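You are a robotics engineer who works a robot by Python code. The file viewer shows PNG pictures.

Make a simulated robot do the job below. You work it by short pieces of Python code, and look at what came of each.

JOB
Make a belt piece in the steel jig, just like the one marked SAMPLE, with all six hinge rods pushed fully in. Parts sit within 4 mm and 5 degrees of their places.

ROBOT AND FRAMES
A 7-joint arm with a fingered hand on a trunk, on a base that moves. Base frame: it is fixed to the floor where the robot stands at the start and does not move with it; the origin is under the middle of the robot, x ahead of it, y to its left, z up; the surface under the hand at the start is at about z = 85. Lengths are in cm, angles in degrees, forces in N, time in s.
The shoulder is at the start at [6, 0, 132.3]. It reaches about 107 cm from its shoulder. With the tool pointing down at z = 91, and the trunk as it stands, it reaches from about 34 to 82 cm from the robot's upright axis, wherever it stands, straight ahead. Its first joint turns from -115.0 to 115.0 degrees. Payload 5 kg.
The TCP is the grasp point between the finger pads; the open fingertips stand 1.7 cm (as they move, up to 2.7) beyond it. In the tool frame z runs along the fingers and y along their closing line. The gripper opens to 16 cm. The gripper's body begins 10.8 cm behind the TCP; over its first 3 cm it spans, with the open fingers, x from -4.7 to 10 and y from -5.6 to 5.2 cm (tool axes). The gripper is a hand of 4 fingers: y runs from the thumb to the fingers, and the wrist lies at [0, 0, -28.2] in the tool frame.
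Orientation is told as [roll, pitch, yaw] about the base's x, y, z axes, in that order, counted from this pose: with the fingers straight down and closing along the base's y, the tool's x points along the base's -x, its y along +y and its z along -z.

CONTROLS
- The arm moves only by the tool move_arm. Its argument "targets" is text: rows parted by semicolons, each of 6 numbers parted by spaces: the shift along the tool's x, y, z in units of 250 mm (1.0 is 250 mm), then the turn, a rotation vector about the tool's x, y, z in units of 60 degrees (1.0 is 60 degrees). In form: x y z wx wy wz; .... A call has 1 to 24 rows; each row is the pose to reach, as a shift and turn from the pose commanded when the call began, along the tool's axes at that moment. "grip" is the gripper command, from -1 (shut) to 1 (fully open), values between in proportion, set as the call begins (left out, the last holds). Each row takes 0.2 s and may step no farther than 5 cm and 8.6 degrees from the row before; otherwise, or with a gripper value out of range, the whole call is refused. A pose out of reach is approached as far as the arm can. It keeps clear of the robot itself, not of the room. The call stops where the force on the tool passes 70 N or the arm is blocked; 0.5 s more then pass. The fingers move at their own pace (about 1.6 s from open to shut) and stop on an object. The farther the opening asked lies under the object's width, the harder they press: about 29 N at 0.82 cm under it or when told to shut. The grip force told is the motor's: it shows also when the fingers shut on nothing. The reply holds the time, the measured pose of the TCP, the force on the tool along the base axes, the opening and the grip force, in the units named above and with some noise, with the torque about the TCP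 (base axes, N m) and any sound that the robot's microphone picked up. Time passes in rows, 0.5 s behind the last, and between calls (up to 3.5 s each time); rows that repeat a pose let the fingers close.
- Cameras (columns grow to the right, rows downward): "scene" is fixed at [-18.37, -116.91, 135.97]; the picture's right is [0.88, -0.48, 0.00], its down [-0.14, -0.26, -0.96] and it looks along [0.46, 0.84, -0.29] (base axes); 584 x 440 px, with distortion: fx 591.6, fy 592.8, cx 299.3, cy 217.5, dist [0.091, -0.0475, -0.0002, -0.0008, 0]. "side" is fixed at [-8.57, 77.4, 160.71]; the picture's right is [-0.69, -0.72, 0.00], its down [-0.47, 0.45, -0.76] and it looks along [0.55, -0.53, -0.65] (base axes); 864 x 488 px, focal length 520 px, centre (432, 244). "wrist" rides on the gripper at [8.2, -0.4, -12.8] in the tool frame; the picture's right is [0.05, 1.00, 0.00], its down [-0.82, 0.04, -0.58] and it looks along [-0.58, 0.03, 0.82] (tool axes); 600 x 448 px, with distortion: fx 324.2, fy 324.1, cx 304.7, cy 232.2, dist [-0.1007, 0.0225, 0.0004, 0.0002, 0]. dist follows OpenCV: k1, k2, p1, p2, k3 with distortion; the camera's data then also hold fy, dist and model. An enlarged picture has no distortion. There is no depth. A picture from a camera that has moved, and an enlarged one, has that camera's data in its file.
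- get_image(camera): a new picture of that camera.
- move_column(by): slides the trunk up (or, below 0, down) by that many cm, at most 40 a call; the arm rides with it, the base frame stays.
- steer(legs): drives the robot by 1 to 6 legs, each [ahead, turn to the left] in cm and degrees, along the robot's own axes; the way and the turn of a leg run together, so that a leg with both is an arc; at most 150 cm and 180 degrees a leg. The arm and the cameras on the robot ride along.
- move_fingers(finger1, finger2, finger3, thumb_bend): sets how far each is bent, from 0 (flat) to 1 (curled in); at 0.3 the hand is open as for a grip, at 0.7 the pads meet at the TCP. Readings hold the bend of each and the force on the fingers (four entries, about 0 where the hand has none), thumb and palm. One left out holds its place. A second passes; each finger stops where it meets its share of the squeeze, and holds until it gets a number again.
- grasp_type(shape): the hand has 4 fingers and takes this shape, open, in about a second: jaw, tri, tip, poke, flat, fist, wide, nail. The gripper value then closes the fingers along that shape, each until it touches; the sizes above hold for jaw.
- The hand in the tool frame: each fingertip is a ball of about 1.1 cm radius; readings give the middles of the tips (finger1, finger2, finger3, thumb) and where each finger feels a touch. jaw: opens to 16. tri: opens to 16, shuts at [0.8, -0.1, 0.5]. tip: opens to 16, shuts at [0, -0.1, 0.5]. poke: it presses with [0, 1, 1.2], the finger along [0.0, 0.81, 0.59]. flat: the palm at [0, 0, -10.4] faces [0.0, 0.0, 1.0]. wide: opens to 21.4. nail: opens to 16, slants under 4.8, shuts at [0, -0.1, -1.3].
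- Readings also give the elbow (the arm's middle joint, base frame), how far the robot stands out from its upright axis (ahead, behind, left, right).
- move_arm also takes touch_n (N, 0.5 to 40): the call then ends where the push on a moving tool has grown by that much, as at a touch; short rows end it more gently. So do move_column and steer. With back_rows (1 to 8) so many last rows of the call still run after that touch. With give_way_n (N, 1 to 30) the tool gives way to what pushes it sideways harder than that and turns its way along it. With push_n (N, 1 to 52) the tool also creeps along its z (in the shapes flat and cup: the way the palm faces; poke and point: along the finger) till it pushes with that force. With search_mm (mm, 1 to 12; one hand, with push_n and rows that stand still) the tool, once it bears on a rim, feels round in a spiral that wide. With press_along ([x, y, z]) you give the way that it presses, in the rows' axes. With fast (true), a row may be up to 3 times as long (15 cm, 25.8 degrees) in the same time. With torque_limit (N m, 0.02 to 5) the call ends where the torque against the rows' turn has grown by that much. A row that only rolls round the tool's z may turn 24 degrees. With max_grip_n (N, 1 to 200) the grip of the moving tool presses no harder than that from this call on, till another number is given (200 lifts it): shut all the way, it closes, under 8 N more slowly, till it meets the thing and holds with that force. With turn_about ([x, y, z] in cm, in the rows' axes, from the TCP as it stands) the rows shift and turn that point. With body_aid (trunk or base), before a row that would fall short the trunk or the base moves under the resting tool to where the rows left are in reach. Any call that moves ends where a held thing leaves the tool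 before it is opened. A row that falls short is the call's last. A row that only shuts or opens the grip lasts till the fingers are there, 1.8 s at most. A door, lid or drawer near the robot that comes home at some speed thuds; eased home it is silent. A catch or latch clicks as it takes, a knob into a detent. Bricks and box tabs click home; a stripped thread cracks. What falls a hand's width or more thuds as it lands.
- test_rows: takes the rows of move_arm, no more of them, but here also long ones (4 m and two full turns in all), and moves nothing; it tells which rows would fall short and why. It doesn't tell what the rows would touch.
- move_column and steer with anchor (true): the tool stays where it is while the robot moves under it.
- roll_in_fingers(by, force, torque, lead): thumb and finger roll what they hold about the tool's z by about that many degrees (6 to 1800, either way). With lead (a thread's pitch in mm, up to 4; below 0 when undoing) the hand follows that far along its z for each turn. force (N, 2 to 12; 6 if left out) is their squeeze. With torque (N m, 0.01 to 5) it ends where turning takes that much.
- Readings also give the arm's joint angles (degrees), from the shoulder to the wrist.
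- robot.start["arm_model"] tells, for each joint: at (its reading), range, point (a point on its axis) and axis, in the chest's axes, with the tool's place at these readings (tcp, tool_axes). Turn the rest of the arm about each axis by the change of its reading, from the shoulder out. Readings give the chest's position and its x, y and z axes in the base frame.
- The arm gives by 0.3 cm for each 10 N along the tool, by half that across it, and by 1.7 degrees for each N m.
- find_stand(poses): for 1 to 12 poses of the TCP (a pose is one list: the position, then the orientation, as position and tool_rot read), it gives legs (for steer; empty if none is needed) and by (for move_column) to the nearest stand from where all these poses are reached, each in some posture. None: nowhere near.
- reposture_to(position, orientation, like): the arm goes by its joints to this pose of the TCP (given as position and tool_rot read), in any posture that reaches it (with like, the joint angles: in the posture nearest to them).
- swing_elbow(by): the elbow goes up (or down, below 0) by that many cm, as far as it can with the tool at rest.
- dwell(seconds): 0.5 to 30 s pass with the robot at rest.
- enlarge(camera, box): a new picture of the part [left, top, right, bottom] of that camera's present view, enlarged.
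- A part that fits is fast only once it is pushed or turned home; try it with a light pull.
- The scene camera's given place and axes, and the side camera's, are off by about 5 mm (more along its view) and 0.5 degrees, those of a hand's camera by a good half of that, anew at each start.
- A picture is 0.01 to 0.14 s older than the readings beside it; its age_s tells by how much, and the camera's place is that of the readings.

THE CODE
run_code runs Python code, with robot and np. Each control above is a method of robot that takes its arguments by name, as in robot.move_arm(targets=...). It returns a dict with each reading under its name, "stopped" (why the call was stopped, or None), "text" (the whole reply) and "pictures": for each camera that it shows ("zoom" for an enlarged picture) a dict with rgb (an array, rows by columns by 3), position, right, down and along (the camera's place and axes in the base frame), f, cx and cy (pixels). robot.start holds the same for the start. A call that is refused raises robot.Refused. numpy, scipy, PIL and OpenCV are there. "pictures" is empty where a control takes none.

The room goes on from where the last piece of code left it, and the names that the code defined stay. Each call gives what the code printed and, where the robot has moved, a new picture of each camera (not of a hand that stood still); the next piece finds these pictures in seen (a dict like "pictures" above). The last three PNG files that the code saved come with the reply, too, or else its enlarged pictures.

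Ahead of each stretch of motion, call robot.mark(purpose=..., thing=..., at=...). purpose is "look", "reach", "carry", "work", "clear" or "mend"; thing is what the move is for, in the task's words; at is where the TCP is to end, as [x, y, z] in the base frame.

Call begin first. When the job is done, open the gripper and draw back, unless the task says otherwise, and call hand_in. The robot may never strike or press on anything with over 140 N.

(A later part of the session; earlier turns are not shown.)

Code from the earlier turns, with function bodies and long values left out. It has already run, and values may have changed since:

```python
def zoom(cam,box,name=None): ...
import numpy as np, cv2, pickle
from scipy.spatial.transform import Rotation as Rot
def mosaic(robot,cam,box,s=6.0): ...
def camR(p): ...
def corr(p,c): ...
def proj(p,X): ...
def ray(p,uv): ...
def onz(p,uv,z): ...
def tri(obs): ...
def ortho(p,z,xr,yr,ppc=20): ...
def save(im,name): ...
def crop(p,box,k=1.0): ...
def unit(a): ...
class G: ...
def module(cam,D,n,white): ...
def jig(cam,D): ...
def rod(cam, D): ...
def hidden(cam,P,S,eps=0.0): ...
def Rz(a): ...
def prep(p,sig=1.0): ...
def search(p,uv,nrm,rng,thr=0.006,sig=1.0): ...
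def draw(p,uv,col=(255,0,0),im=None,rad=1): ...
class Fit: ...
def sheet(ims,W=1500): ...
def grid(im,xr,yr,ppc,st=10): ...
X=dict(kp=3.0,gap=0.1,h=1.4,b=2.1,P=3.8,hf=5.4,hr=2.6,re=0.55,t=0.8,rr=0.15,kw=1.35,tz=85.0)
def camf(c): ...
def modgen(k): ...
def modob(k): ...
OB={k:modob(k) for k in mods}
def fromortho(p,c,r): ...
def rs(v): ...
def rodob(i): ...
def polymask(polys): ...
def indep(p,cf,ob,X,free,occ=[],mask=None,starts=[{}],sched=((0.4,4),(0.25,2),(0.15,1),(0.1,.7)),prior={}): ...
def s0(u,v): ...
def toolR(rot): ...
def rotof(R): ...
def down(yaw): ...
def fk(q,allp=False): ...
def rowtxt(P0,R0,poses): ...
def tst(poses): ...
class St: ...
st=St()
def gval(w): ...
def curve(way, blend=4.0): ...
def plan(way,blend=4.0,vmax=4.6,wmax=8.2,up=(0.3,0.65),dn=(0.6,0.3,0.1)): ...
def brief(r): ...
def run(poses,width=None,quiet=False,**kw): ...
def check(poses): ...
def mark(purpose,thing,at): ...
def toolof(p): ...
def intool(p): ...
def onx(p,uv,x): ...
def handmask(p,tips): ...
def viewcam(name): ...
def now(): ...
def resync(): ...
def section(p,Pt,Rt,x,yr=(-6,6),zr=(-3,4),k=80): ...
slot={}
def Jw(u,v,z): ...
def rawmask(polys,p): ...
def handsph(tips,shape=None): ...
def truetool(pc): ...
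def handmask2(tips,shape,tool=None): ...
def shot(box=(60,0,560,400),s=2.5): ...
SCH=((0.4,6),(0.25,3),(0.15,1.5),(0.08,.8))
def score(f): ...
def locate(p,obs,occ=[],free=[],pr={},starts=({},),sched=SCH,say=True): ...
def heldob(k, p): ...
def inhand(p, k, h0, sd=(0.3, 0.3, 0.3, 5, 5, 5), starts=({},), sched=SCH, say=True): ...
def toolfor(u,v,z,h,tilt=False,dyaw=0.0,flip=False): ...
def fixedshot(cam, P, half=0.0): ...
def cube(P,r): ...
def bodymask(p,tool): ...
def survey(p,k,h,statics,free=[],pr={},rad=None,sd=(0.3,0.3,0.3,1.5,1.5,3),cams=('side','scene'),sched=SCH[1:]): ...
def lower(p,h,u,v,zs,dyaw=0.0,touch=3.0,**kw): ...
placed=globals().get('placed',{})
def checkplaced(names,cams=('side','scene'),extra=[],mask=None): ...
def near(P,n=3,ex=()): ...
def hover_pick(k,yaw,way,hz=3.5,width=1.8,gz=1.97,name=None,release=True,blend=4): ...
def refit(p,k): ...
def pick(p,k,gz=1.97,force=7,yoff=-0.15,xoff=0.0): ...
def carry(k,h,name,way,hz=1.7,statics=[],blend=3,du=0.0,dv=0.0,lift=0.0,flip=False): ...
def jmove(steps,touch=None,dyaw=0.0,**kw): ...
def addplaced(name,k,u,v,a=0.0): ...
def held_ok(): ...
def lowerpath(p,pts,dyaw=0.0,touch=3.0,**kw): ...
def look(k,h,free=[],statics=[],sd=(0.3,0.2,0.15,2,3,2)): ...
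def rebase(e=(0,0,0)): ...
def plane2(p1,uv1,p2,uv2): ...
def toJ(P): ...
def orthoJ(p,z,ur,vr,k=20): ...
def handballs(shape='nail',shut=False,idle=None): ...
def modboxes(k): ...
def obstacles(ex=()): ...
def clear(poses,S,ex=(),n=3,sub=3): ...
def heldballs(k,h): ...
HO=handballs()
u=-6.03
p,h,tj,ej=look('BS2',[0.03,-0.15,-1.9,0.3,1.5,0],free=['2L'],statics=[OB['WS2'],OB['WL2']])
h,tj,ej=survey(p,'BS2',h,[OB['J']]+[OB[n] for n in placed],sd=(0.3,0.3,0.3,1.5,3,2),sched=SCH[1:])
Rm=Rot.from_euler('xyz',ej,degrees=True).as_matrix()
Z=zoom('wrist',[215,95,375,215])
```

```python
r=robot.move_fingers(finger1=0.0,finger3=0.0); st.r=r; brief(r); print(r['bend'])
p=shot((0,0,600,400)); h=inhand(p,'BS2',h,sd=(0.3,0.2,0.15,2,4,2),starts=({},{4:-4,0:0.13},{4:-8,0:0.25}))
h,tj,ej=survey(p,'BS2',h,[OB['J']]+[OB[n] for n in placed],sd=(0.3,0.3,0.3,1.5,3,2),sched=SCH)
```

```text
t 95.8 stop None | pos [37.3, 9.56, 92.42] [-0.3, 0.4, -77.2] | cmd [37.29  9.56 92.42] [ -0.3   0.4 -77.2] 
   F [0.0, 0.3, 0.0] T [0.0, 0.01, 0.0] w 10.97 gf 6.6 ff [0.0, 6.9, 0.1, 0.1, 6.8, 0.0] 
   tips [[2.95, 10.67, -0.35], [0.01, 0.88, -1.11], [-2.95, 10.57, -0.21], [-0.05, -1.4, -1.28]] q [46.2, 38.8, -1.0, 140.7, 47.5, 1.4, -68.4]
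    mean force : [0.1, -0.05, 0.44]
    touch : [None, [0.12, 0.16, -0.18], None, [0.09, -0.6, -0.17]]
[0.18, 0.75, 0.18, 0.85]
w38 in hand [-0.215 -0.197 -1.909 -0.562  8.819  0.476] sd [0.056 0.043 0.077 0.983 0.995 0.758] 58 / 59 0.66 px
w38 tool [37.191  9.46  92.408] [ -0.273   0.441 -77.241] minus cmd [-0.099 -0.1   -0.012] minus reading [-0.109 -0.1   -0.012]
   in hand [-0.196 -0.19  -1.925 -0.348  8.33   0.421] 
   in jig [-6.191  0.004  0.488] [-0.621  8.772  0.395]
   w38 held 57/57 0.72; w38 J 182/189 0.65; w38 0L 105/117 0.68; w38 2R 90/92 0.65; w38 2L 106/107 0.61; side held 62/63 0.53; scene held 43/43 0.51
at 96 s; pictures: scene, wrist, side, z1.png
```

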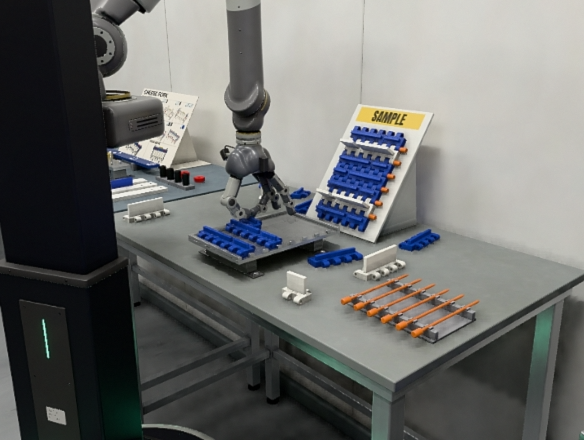

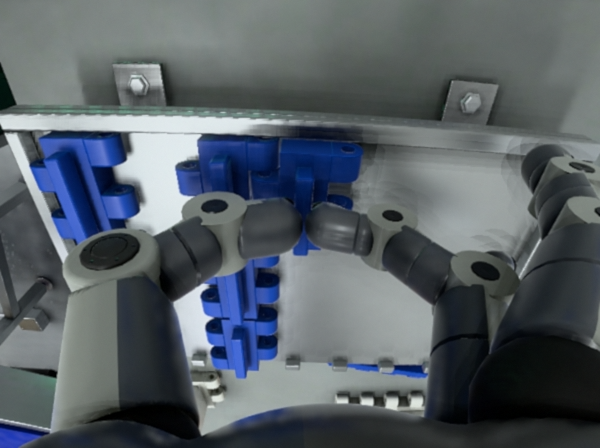

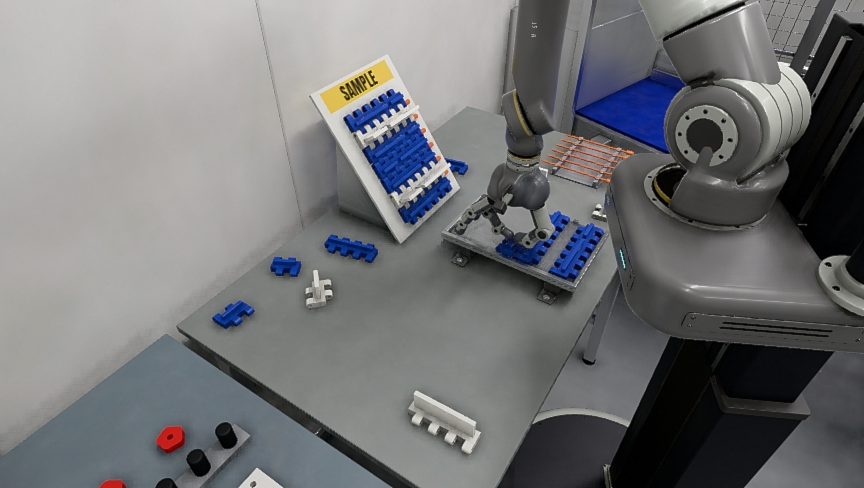

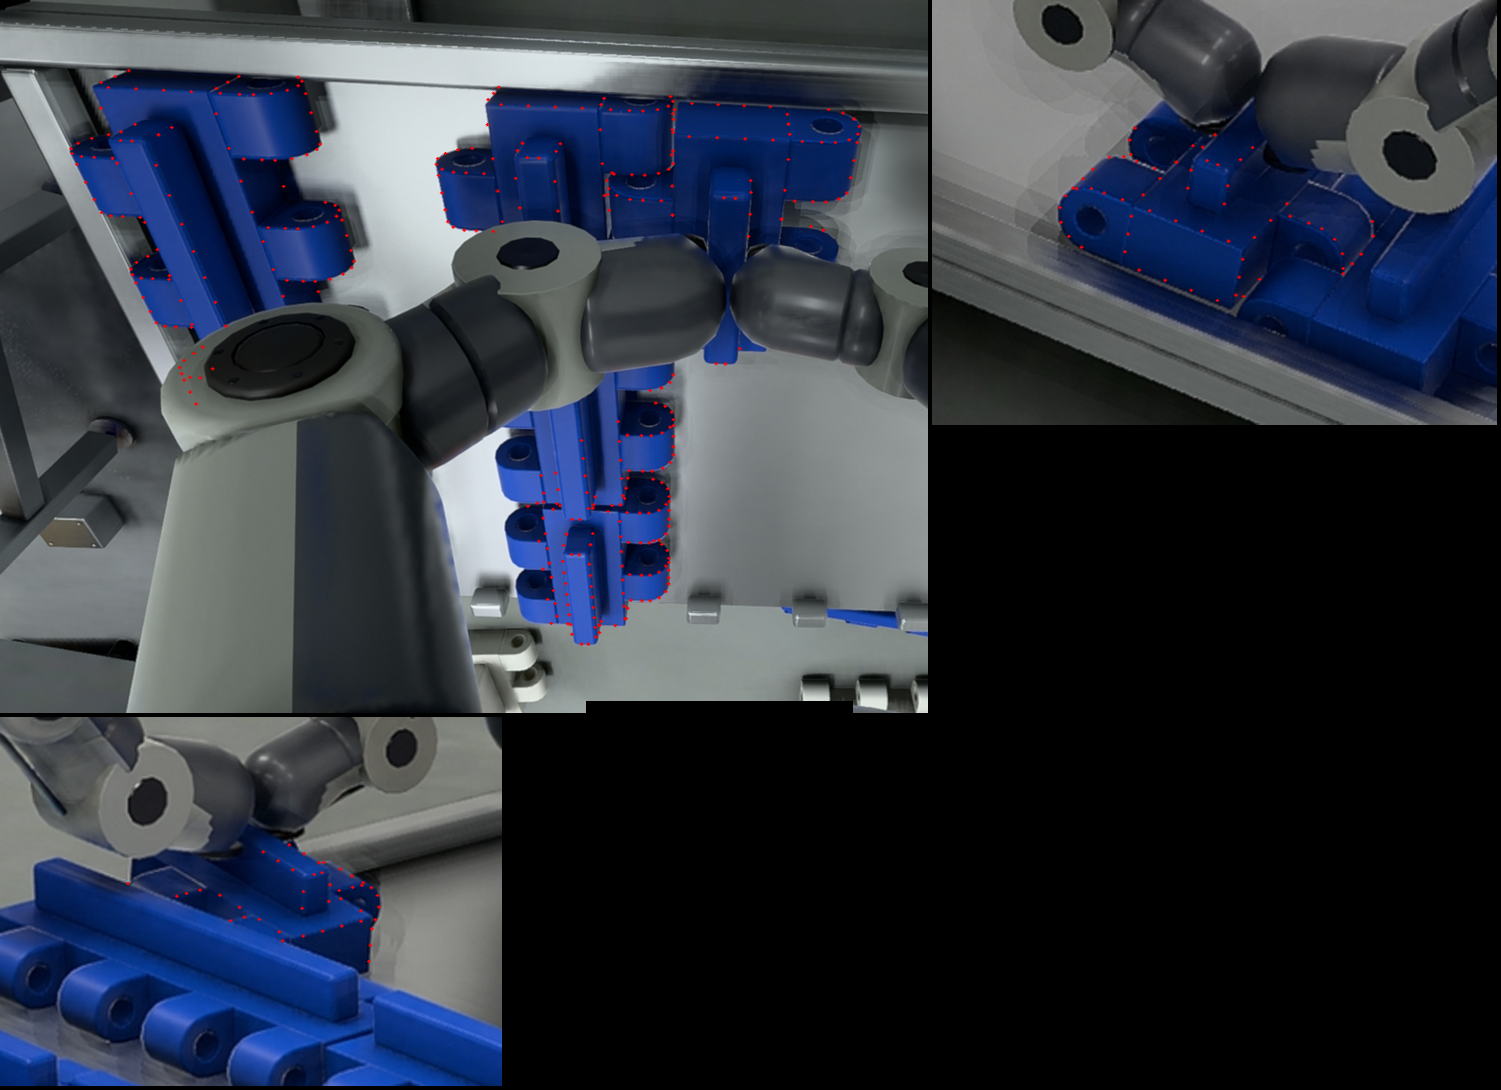

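```python
src=open('lib6.py').read(); src=src[src.index('def shot'):src.index('SCH=')].replace("p['shape']=st.r['shape']","p['shape']='nail' if st.r['fingertips'][3][2]<-0.7 else 'jaw'"); exec(src)
st.P,st.R=p['tool']
jmove([(0.05,0.03,0.13),(0.24,0.04,0.13),(0.24,0.04,0.02),(0.17,0.04,-0.12),(0.06,0.04,-0.27),(-0.04,0.04,-0.39)],touch=5)
print(st.r['bend'])
def look(k,h,free=[],statics=[],sd=(0.3,0.2,0.15,2,5,2),pit=(0,4,-4,8,-8)):
    p=shot((0,0,600,400)); h=np.array(h,float)
    h=inhand(p,k,h,sd=sd,starts=[{4:a-h[4],0:(a-h[4])*np.radians(1)*(h[2]-0.2)} for a in pit],say=False)
    fr=[n+s for n in free for s in 'uva']; pr={q:(X[q],0.1 if q[-1]!='a' else 0.7) for q in fr}
    h,tj,ej=survey(p,k,h,[OB['J']]+[OB[n] for n in placed]+statics,free=fr,pr=pr,sched=SCH,sd=(0.3,0.3,0.3,2,3,3))
    for n in free: print('   ',n,'du %.3f dv %.3f yaw %.2f'%(X[n+'u']-slot[n][0],X[n+'v']-slot[n][1],X[n+'a']))
    return p,h,tj,ej
p,h,tj,ej=look('BS2',h,free=['2L','2R'],statics=[OB['WL2']])
```

```text
t 97.5 stop None | pos [37.45, 9.49, 92.1] [-0.2, 0.3, -77.4] | cmd [37.22  9.51 92.02] [ -0.27   0.44 -77.24] 
   F [-0.4, 0.1, 0.0] T [-0.02, -0.02, 0.03] w 11.17 gf 6.1 ff [0.1, 6.9, 0.0, 0.0, 6.4, 0.1] 
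   tips [[3.04, 10.79, -0.39], [0.01, 0.88, -1.11], [-2.97, 10.67, -0.27], [-0.05, -1.4, -1.28]] q [46.8, 39.5, -0.4, 140.4, 47.5, 0.7, -68.2]
    touch : [None, [0.01, 0.22, -0.2], None, [0.05, -0.63, -0.16]]
    joints allow a turn about the tool's z of : [350.0, -310.0]
[0.16, 0.75, 0.17, 0.85]
w39 tool [37.251  9.5   92.038] [ -0.256   0.438 -77.288] minus cmd [ 0.031 -0.008  0.02 ] minus reading [-0.199  0.01  -0.062]
   in hand [-0.001 -0.207 -1.885 -0.484  2.976  0.611] 
   in jig [-6.022  0.056  0.156] [-0.735  3.416  0.564]
   w39 held 53/55 0.88; w39 J 179/185 0.56; w39 0L 90/91 0.71; w39 2R 120/120 0.42; w39 2L 125/128 0.90; side held 51/56 0.73; side 2R 62/62 0.38; side 2L 92/93 0.52; scene held 36/39 0.77; scene 2R 95/101 0.52; scene 2L 135/141 0.40
    2L du 0.073 dv 0.046 yaw -0.16
    2R du 0.104 dv -0.018 yaw -0.17
at 98 s; pictures: scene, wrist, side
```

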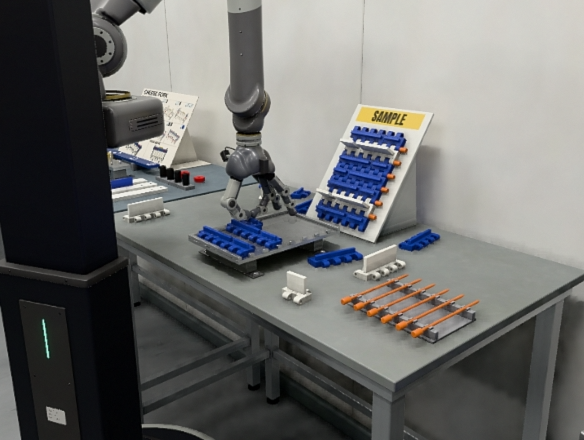

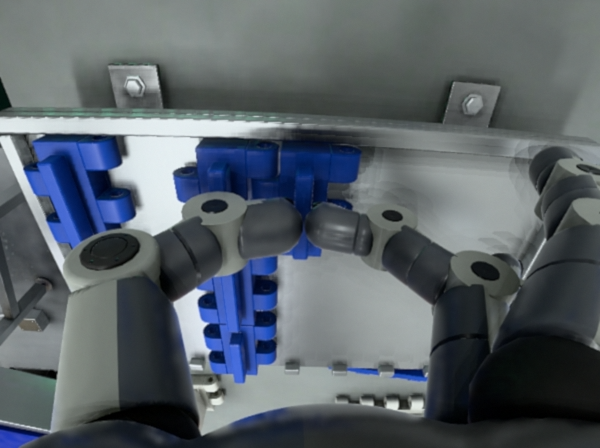

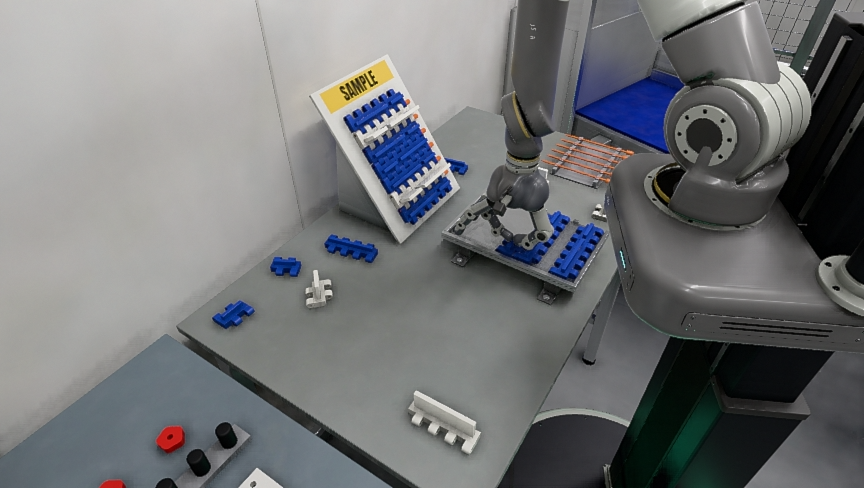

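```python
addplaced('3L','BS2',tj[0],tj[1],ej[2]); st.P,st.R=p['tool']
k='BL4'; RJ=Rz(X['Ja'])
for dy in (0,-8,-12,-16):
  for off in (0,0.5,1.0):
    yaw=X[k+'a']-180+dy; tg=np.array([X[k+'x'],X[k+'y'],X['tz']+1.97])+Rz(X[k+'a'])@[off,0,0]
    print(dy,off,end=''); clear([(tg+[0,0,1.0],down(yaw)),(tg,down(yaw))],HO,(k,),n=2)
```

```text
0 0   clearance: board -1.06 (row 0.0, at [-0.7 -6.9 -5.5]); sample 1.42 (row 0.0, at [-0.7 -6.9 -5.5])
0 0.5   clearance: board -0.86 (row 0.0, at [-0.7 -6.9 -5.5]); sample 1.50 (row 0.0, at [-0.7 -6.9 -5.5])
0 1.0   clearance: board -0.51 (row 0.0, at [-0.7 -6.9 -5.5]); sample 1.63 (row 0.0, at [-0.7 -6.9 -5.5])
-8 0   clearance: board -0.55 (row 0.0, at [-0.7 -6.9 -5.5]); sample 1.59 (row 0.0, at [-0.7 -6.9 -5.5])
-8 0.5   clearance: board -0.16 (row 0.0, at [-0.7 -6.9 -5.5]); wedge 1.75 (row 0.0, at [ 0.7 -6.9 -5.5])
-8 1.0   clearance: board 0.22 (row 0.0, at [ 0.  -5.7 -7.5]); wedge 1.67 (row 0.0, at [ 0.7 -6.9 -5.5])
-12 0   clearance: board -0.16 (row 0.0, at [-0.7 -6.9 -5.5]); sample 1.79 (row 0.0, at [-0.7 -6.9 -5.5])
-12 0.5   clearance: board 0.23 (row 0.0, at [-0.7 -6.9 -5.5]); wedge 1.74 (row 0.0, at [-0.7 -6.9 -5.5])
-12 1.0   clearance: board 0.46 (row 0.0, at [ 0.  -5.7 -7.5]); wedge 1.66 (row 0.0, at [-0.7 -6.9 -5.5])
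-16 0   clearance: board 0.23 (row 0.0, at [-0.7 -6.9 -5.5]); wedge 1.81 (row 0.0, at [-0.7 -6.9 -5.5])
-16 0.5   clearance: board 0.48 (row 0.0, at [ 0.  -5.7 -7.5]); wedge 1.73 (row 0.0, at [-0.7 -6.9 -5.5])
-16 1.0   clearance: board 0.74 (row 0.0, at [ 0.  -5.  -8.5]); wedge 1.65 (row 0.0, at [-0.7 -6.9 -5.5])
at 98 s; pictures: none, as the robot has not moved
```

```python
k='BL4'; yaw4=X[k+'a']-180-14; g4=np.array([X[k+'x'],X[k+'y'],X['tz']+1.97])+Rz(X[k+'a'])@[0.5,0,0]
hv=g4+RJ@[2.6,0,3.2]
rebase((-0.2,0,-0.05))
pl=plan([(st.P+[0,0,6],st.R),(Jw(24,14,9),down(-150)),(hv+RJ@[1.5,-1,5],down(yaw4)),(hv,down(yaw4))],blend=[4,8,3],up=(0.2,0.5,0.8),dn=(0.6,0.3,0.1,0.02,0))
c=clear(pl[2:],HO,('3L',)); 
if c>0.8 and len(pl)<=24 and check(pl):
    mark('clear',st.thing,st.P+[0,0,4]); run([(st.P,st.R)],width=1.5)
    st.thing='long blue module'; mark('reach',st.thing,g4); run(pl)
    p=shot(); locate(p,[OB[k]]); save(p['fit'].show(p,pad=300),'z1.png'); checkplaced(['3L','2L','2R'])
```

```text
clearance: board 1.25 (row 16.0, at [-0.7 -6.9 -5.5]); BL4 2.82 (row 16.0, at [ 0.  -2.2 -1.4]); sample 3.73 (row 16.0, at [-0.7 -6.9 -5.5])
20 rows: every row is in reach
t 99.0 stop None | pos [37.44, 9.46, 92.11] [-0.3, 0.3, -77.2] | cmd [37.25  9.49 92.05] [ -0.2   0.3 -77.4] 
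   F [0.0, 0.6, 0.5] T [-0.03, 0.01, 0.0] w 1.46 gf 0.0 ff [0.0, 0.0, 0.0, 0.0, 0.0, 0.0] 
   tips [[3.0, 12.52, -1.5], [-0.08, 1.87, -1.05], [-3.03, 12.3, -1.46], [-0.06, -2.1, -1.41]] q [47.0, 39.5, -0.3, 140.5, 47.5, 0.7, -68.2]
    mean force : [0.12, -0.09, 0.24]
    joints allow a turn about the tool's z of : [350.0, -310.0]
t 103.1 stop None | pos [75.79, -11.18, 90.47] [0.1, 0.2, -171.0] | cmd [ 75.47 -11.31  90.23] [   0.      0.   -171.54] 
   F [-0.9, 0.6, -0.3] T [-0.03, 0.0, -0.04] w 1.46 gf 0.1 ff [0.0, 0.0, 0.1, 0.1, 0.1, 0.1] 
   tips [[3.0, 12.52, -1.5], [-0.08, 1.87, -1.05], [-3.07, 12.45, -1.5], [-0.06, -2.1, -1.41]] q [42.1, 85.2, -48.0, 45.5, 33.0, 76.9, 21.1]
    joints allow a turn about the tool's z of : [160.0, -210.0]
w40 tool [ 75.515 -11.125  90.541] [   0.052    0.256 -171.011] | minus cmd [0.043 0.18  0.316] [0.052 0.256 0.532] | minus reading [-0.275  0.055  0.071]
   BL4 130/183 1.15
  placed 3L du 0.144 dv 0.045 yaw 0.31 ['100/103 0.37', '60/62 0.38']
  placed 2L du 0.110 dv 0.052 yaw -0.26 ['212/212 0.42', '145/148 0.56']
  placed 2R du 0.102 dv -0.024 yaw -0.20 ['117/118 0.46', '98/101 0.45']
at 103 s; pictures: scene, wrist, side, z1.png, z2.png
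```

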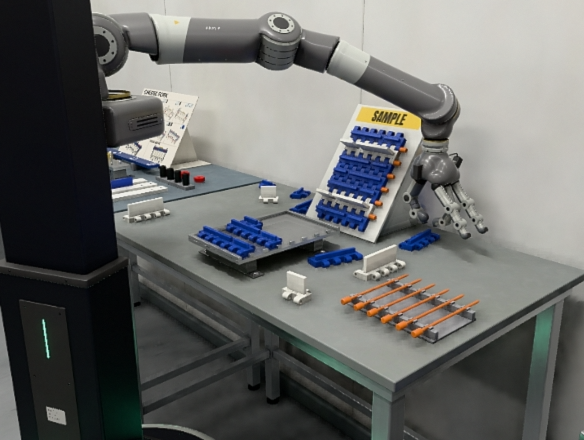

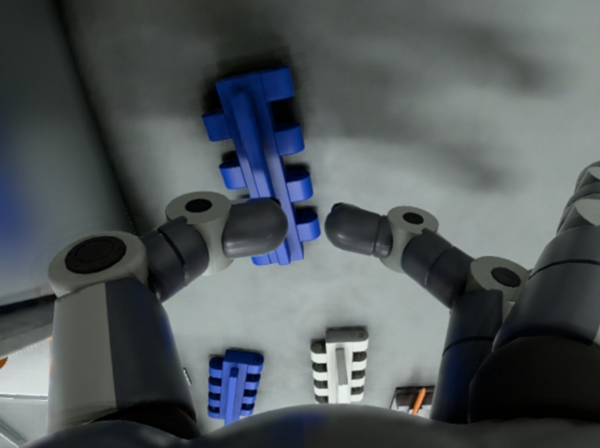

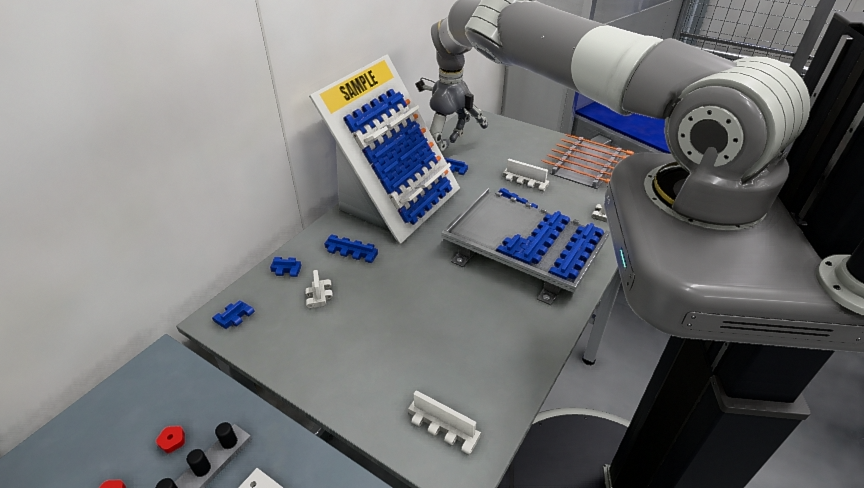

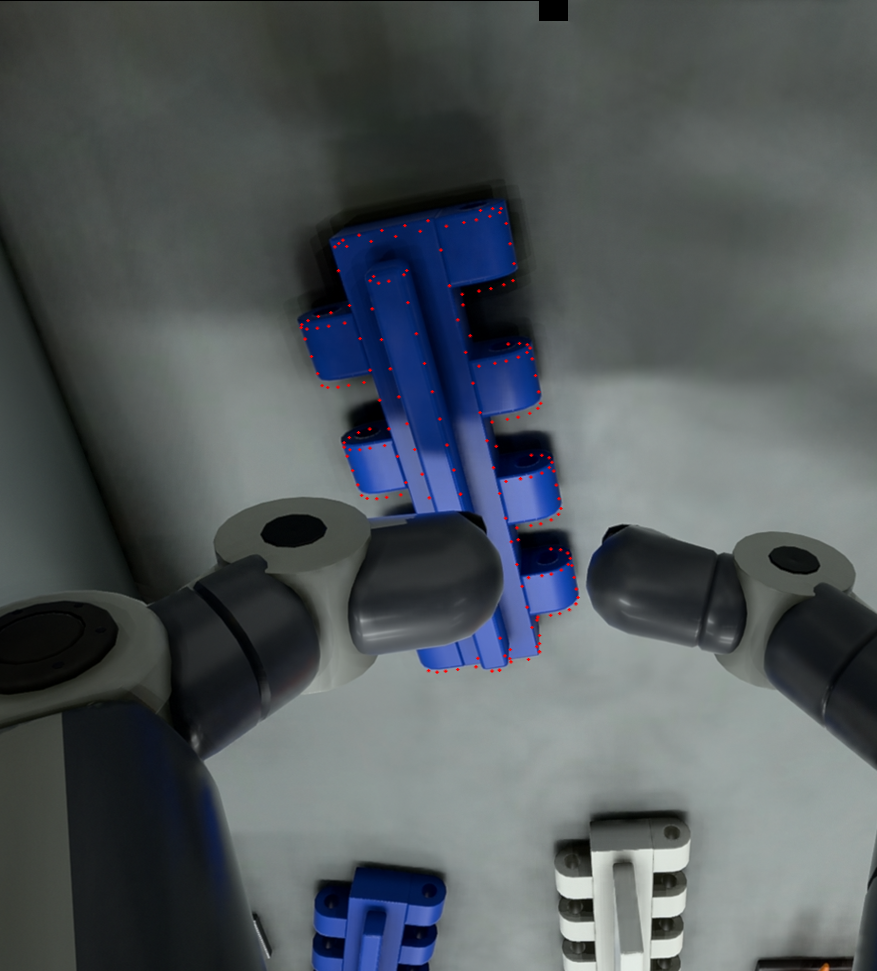

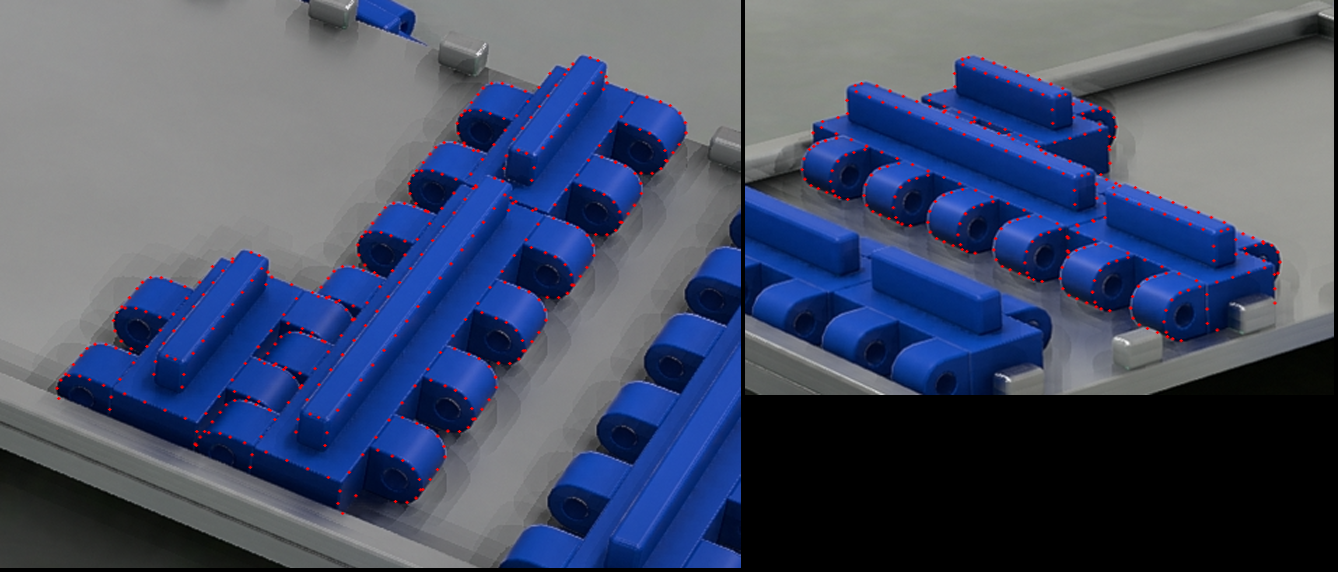

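```python
ST=({},{'_1':0.25},{'_1':-0.25},{'_0':0.25},{'_0':-0.25},{'_2':0.3},{'_2':-0.3})
locate(p,[OB[k],OB['WL2'],OB['BL5b']],starts=ST); refit(p,k); save(p['fit'].show(p),'z1.png'); print([X[k+s] for s in 'xya'])
st.P,st.R=p['tool']
g4=np.array([X[k+'x'],X[k+'y'],X['tz']+1.97])+Rz(X[k+'a'])@[0.5,0,0]-Rz(yaw4)@[0,-0.15,0]; R4=down(yaw4)
pl=[(g4+RJ@np.array(d),R4) for d in [(2.55,0,2.4),(2.3,0,1.4),(1.7,0,0.95),(1.0,0,0.85),(0.4,0,0.75),(0.1,0,0.4),(0,0,0.1),(0,0,0)]]
HO15=HO.copy(); clear(pl,HO,(k,)); check(pl)
a=zoom('scene',[385,175,482,248]); save(cv2.resize(a['rgb'],None,fx=2,fy=2,interpolation=cv2.INTER_CUBIC),'z2.png')
```

```text
w40 tool [ 75.33  -11.152  90.382] [   0.07     0.294 -170.991] | minus cmd [-0.141  0.153  0.157] [0.07  0.294 0.552] | minus reading [-0.46   0.028 -0.088]
   BL4 175/177 0.63; WL2 140/141 0.48; BL5b 39/104 0.84
w40 tool [ 75.434 -11.156  90.409] [   0.094    0.242 -171.077] | minus cmd [-0.037  0.149  0.183] [0.094 0.242 0.466] | minus reading [-0.356  0.024 -0.061]
   BL4 175/178 0.68; WL2 140/141 0.58; BL5b 44/105 0.77
[np.float64(74.53550306686653), np.float64(-8.963837489189576), np.float64(22.247460006531668)]
   clearance: board 0.73 (row 4.0, at [-0.7 -6.9 -5.5]); wedge 1.91 (row 6.0, at [-0.7 -6.9 -5.5]); table 2.07 (row 7.0, at [ 0.  -2.2 -1.4])
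8 rows: every row is in reach
at 103 s; pictures: scene, wrist, side, z1.png, z2.png
```

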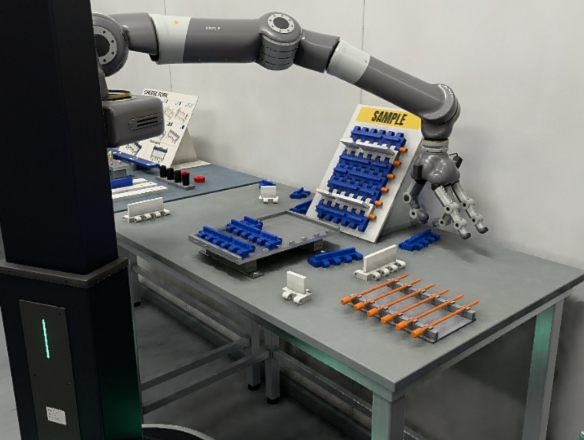

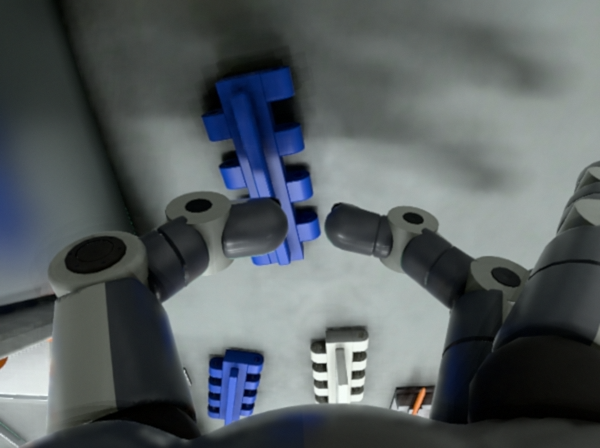

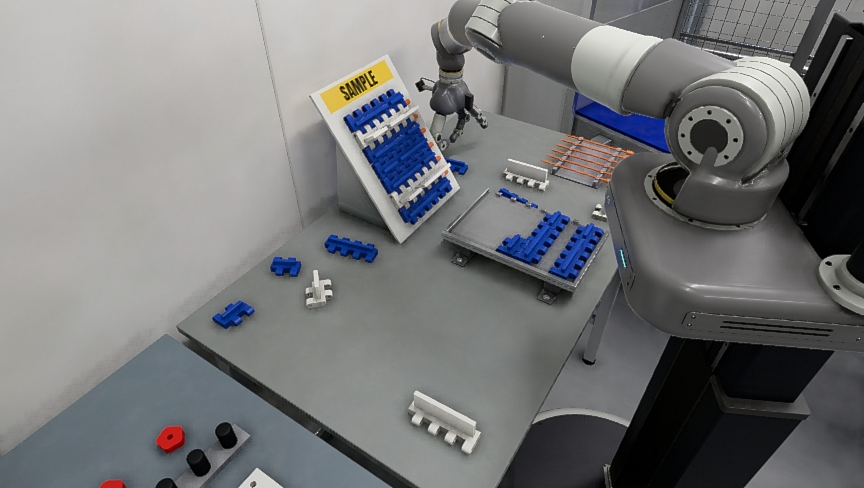

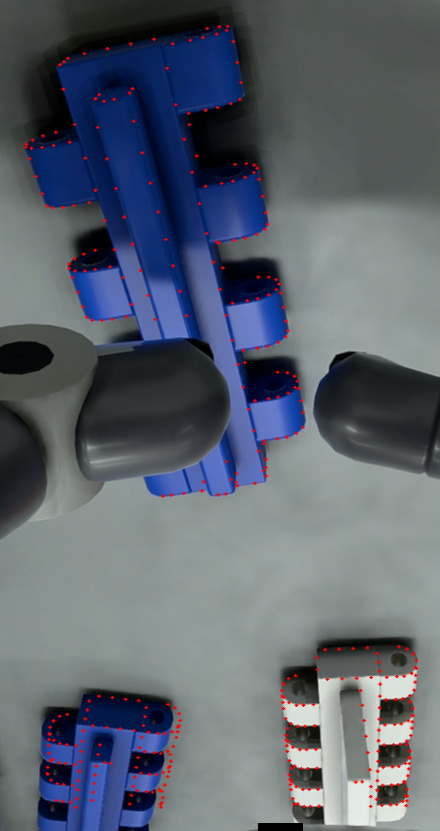

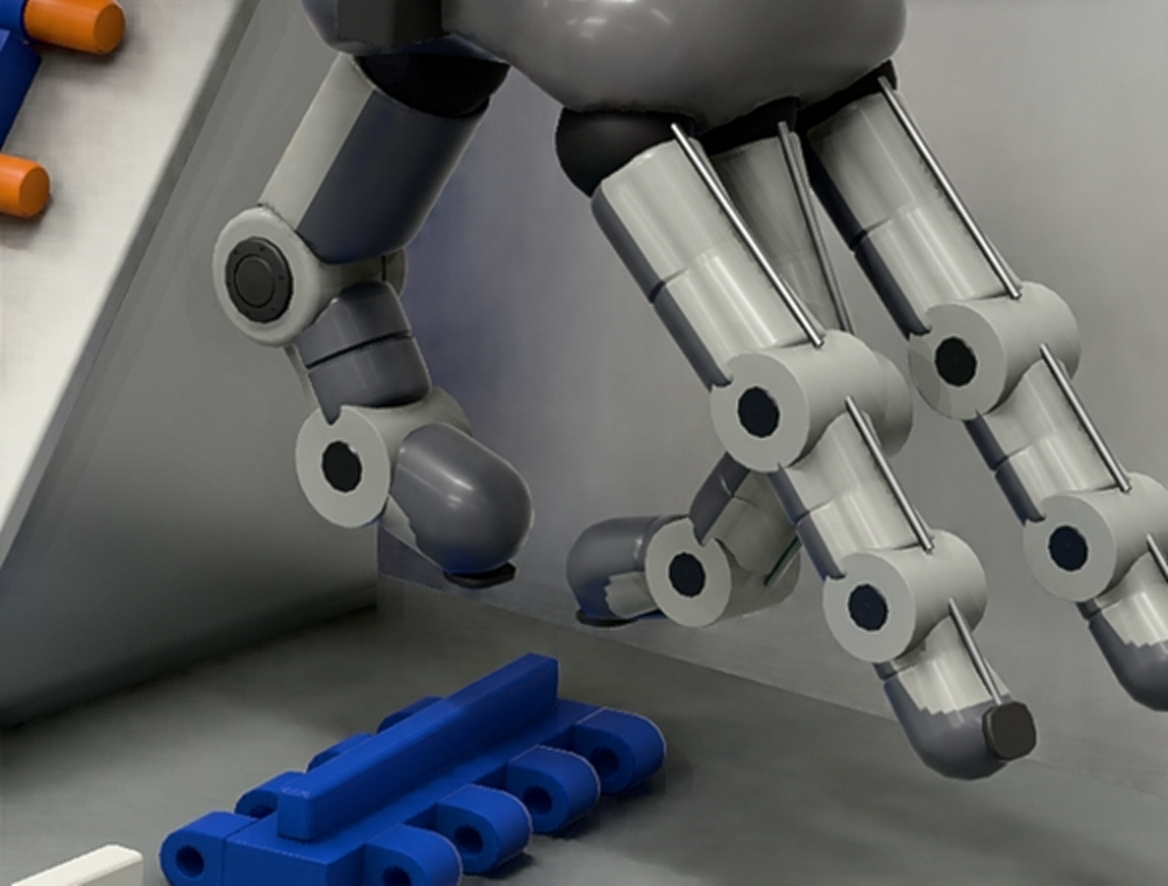

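```python
r=run(pl,touch_n=4)
if r['stopped'] is None:
    r=run([(st.P,st.R)],width=0,max_grip_n=7)
    q=shot((170,40,450,300),3); h=inhand(q,k,[0.5,-0.2,-1.97,0,0,3],sd=(0.3,0.3,0.15,2,2,10),starts=({5:-3},{},{5:4},{5:8},{5:11})); save(q['hfit'].show(q,pad=100),'z1.png')
    a=zoom('scene',[385,175,482,248]); save(cv2.resize(a['rgb'],None,fx=2,fy=2,interpolation=cv2.INTER_CUBIC),'z2.png')
```

```text
t 105.7 stop None | pos [75.33, -8.89, 87.05] [0.0, 0.2, -171.5] | cmd [75.02 -8.92 87.03] [   0.      0.   -171.54] 
   F [-0.3, 0.0, 0.2] T [-0.01, -0.02, 0.02] w 1.46 gf 0.0 ff [0.1, 0.1, 0.1, 0.1, 0.0, 0.0] 
   tips [[3.0, 12.52, -1.5], [-0.08, 1.87, -1.05], [-3.07, 12.45, -1.5], [-0.06, -2.1, -1.41]] q [40.0, 86.9, -46.5, 47.7, 35.2, 72.6, 23.5]
    joints allow a turn about the tool's z of : [160.0, -220.0]
t 107.2 stop None | pos [75.34, -8.89, 87.06] [0.0, 0.2, -171.5] | cmd [75.02 -8.92 87.03] [   0.      0.   -171.54] 
   F [0.1, -0.1, 0.3] T [0.0, 0.01, -0.01] w 0.12 gf 7.2 ff [0.0, 4.8, 0.0, 0.1, 5.2, 0.1] 
   tips [[2.98, 11.04, -0.4], [0.08, 1.0, -1.13], [-3.04, 10.93, -0.42], [0.01, -1.39, -1.4]] q [40.0, 87.0, -46.5, 47.6, 35.1, 72.6, 23.5]
    mean force : [-0.06, -0.01, 0.05]
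    touch : [None, [0.04, 0.21, -0.34], None, [0.06, -0.62, -0.21]]
    joints allow a turn about the tool's z of : [160.0, -220.0]
w41 in hand [ 0.469 -0.169 -1.864  0.103 -0.2   -0.146] sd [0.023 0.012 0.039 0.402 0.325 0.104] 131 / 131 0.72 px
at 107 s; pictures: scene, wrist, side, z1.png, z2.png
```

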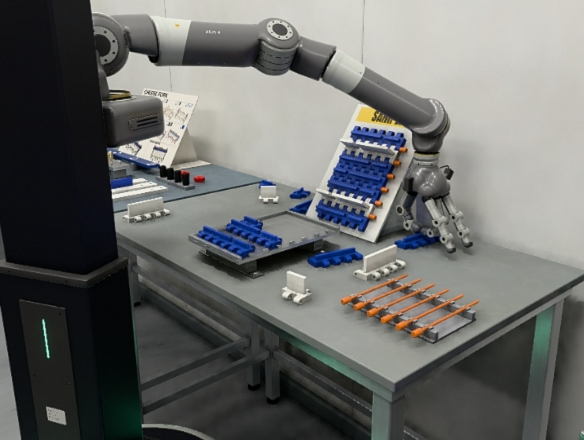

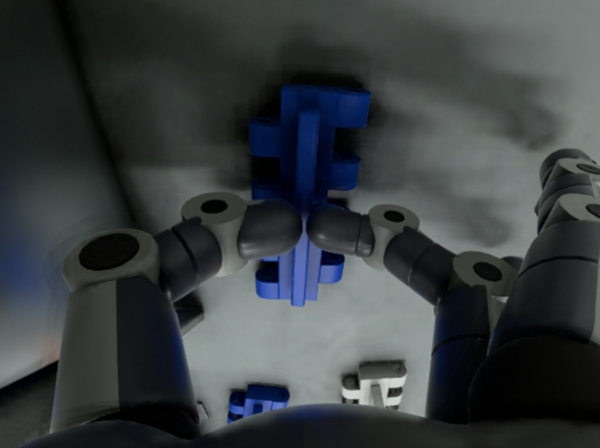

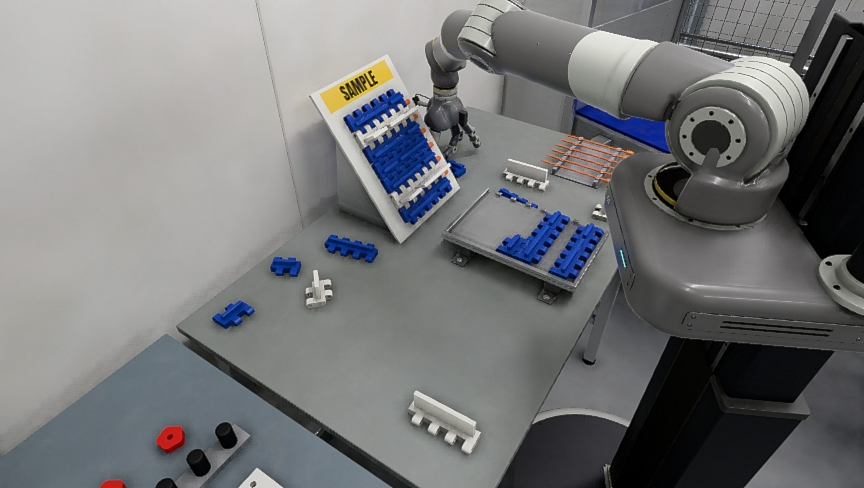

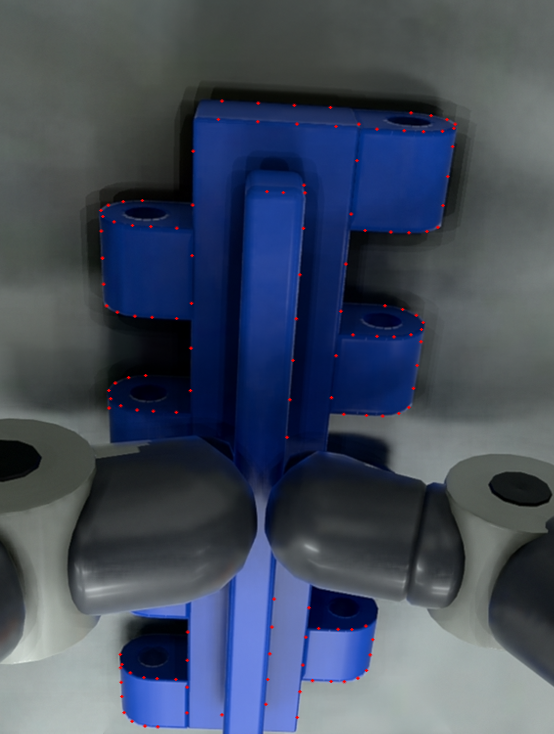

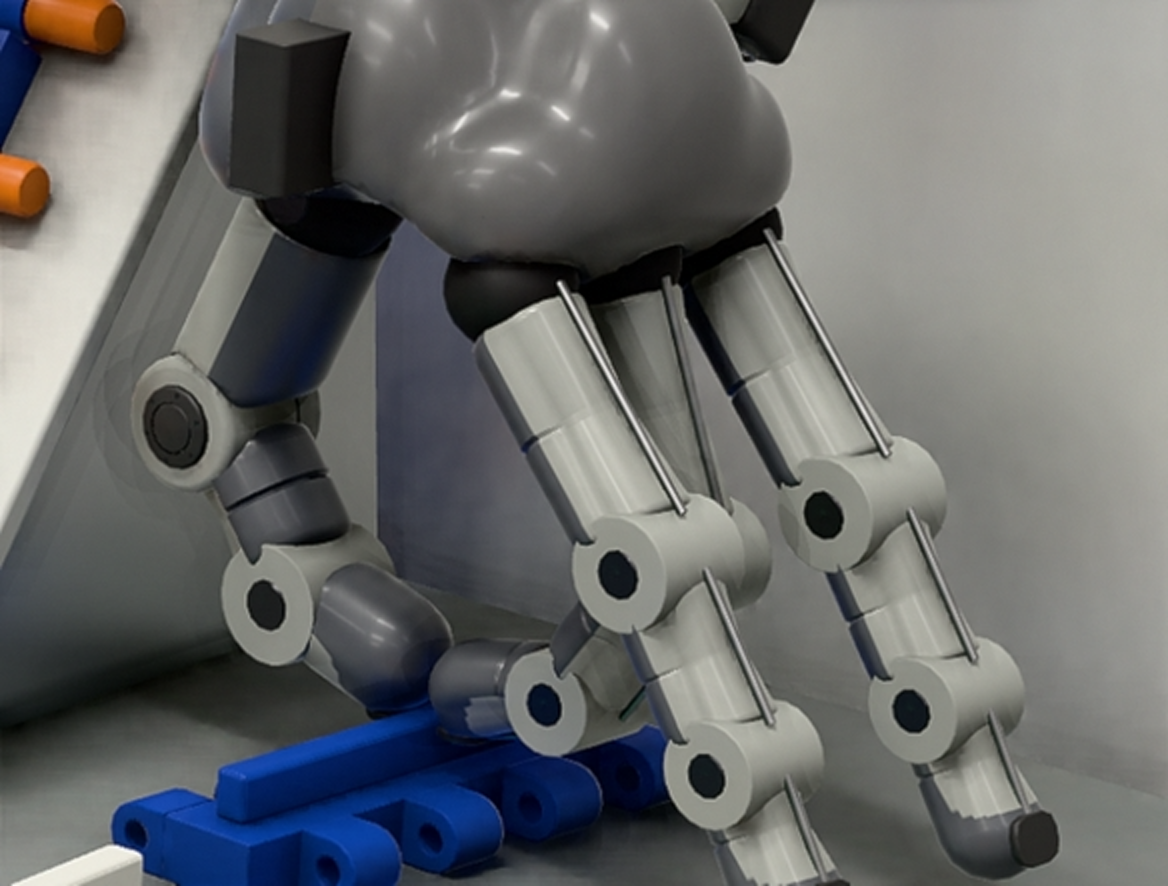

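```python
src=open('lib10.py').read(); src=src[src.index('def carry'):]
src=src.replace("    if not check(pl[:24]): return None,h\n","    c=clear(pl[:-5],HSS if sag else HS,(k,),sub=2); c2=clear(pl[4:-5],heldballs(k,h),(k,),sub=2)\n    if min(c,c2)<minc or not check(pl[:24]): return None,h\n").replace("flip=False)","flip=False,sag=False,minc=0.2)").replace("locate(p,obs,occ=[ho])","locate(p,obs,occ=[ho],starts=({},{'_1':0.2},{'_1':-0.2}))")
exec(src); open('lib10b.py','w').write(src)
rebase((-0.2,-0.02,-0.05))
p,h=carry('BL4',h,'3R',[(st.P+RJ@[0.8,0,0.9],st.R),(st.P+RJ@[3,0,2],st.R),(st.P+RJ@[4,-2,9],st.R),(Jw(22,14,9),down(-145)),None],statics=[OB['WL2']],blend=[0.8,2,4,8,3],hz=1.65,du=0.13,dv=0.2)
```

```text
clearance: board 1.17 (row 0.0, at [-0.7 -6.3 -5.5]); table 1.58 (row 0.0, at [-3.  11.2 -0.4]); wedge 2.77 (row 0.0, at [-0.7 -6.3 -5.5])
   clearance: 2R 3.37 (row 11.0, at [-4.5 -2.1  1.2]); 3L 3.49 (row 11.0, at [ 4.9 -2.1  1.2]); 2L 3.65 (row 11.0, at [ 0.9 -2.1  1.2])
21 rows: every row is in reach
t 111.7 stop None | pos [39.58, 1.21, 93.67] [-0.6, 0.0, -77.4] | cmd [39.26  1.07 93.51] [  0.     0.   -77.11] 
   F [-1.0, 0.6, -0.1] T [0.02, -0.02, -0.02] w 0.12 gf 7.0 ff [0.0, 4.6, 0.0, 0.1, 4.8, 0.1] 
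   tips [[3.02, 9.49, 0.47], [-0.02, 0.82, -1.18], [-3.03, 9.42, 0.46], [0.01, -1.39, -1.4]] q [48.3, 38.9, -11.8, 134.6, 40.6, 11.9, -76.7]
    touch : [None, [0.05, 0.22, -0.29], None, [0.07, -0.59, -0.22]]
    joints allow a turn about the tool's z of : [290.0, -200.0]
w42 tool [39.414  1.129 93.539] [ -0.523   0.072 -77.347] | minus cmd [0.156 0.061 0.028] [-0.523  0.072 -0.238] | minus reading [-0.166 -0.081 -0.131]
   J 41/43 0.82; 0R 51/53 0.97; 0L 141/141 0.63; 2R 7/7 0.40; 2L 147/147 0.79; 3L 62/62 0.80; WL2 106/117 0.44
w42 in hand [ 0.439 -0.136 -1.881  0.737  0.535 -0.01 ] sd [0.024 0.014 0.04  0.428 0.333 0.126] 148 / 149 0.48 px
w42 tool [39.41   1.129 93.538] [ -0.514   0.069 -77.341] minus cmd [0.153 0.06  0.027] minus reading [-0.17  -0.081 -0.132]
   in hand [ 0.443 -0.132 -1.89   0.887  0.474  0.002] 
   in jig [3.075 0.381 1.652] [ 0.373  0.543 -0.089]
   w42 held 148/149 0.54; w42 J 41/43 0.77; w42 0R 51/53 0.95; w42 0L 141/141 0.61; w42 2R 7/7 0.46; w42 2L 147/147 0.75; w42 3L 62/62 0.81; w42 WL2 107/117 0.43; side held 130/134 0.43; scene held 125/127 0.52
at 112 s; pictures: scene, wrist, side, z1.png
```

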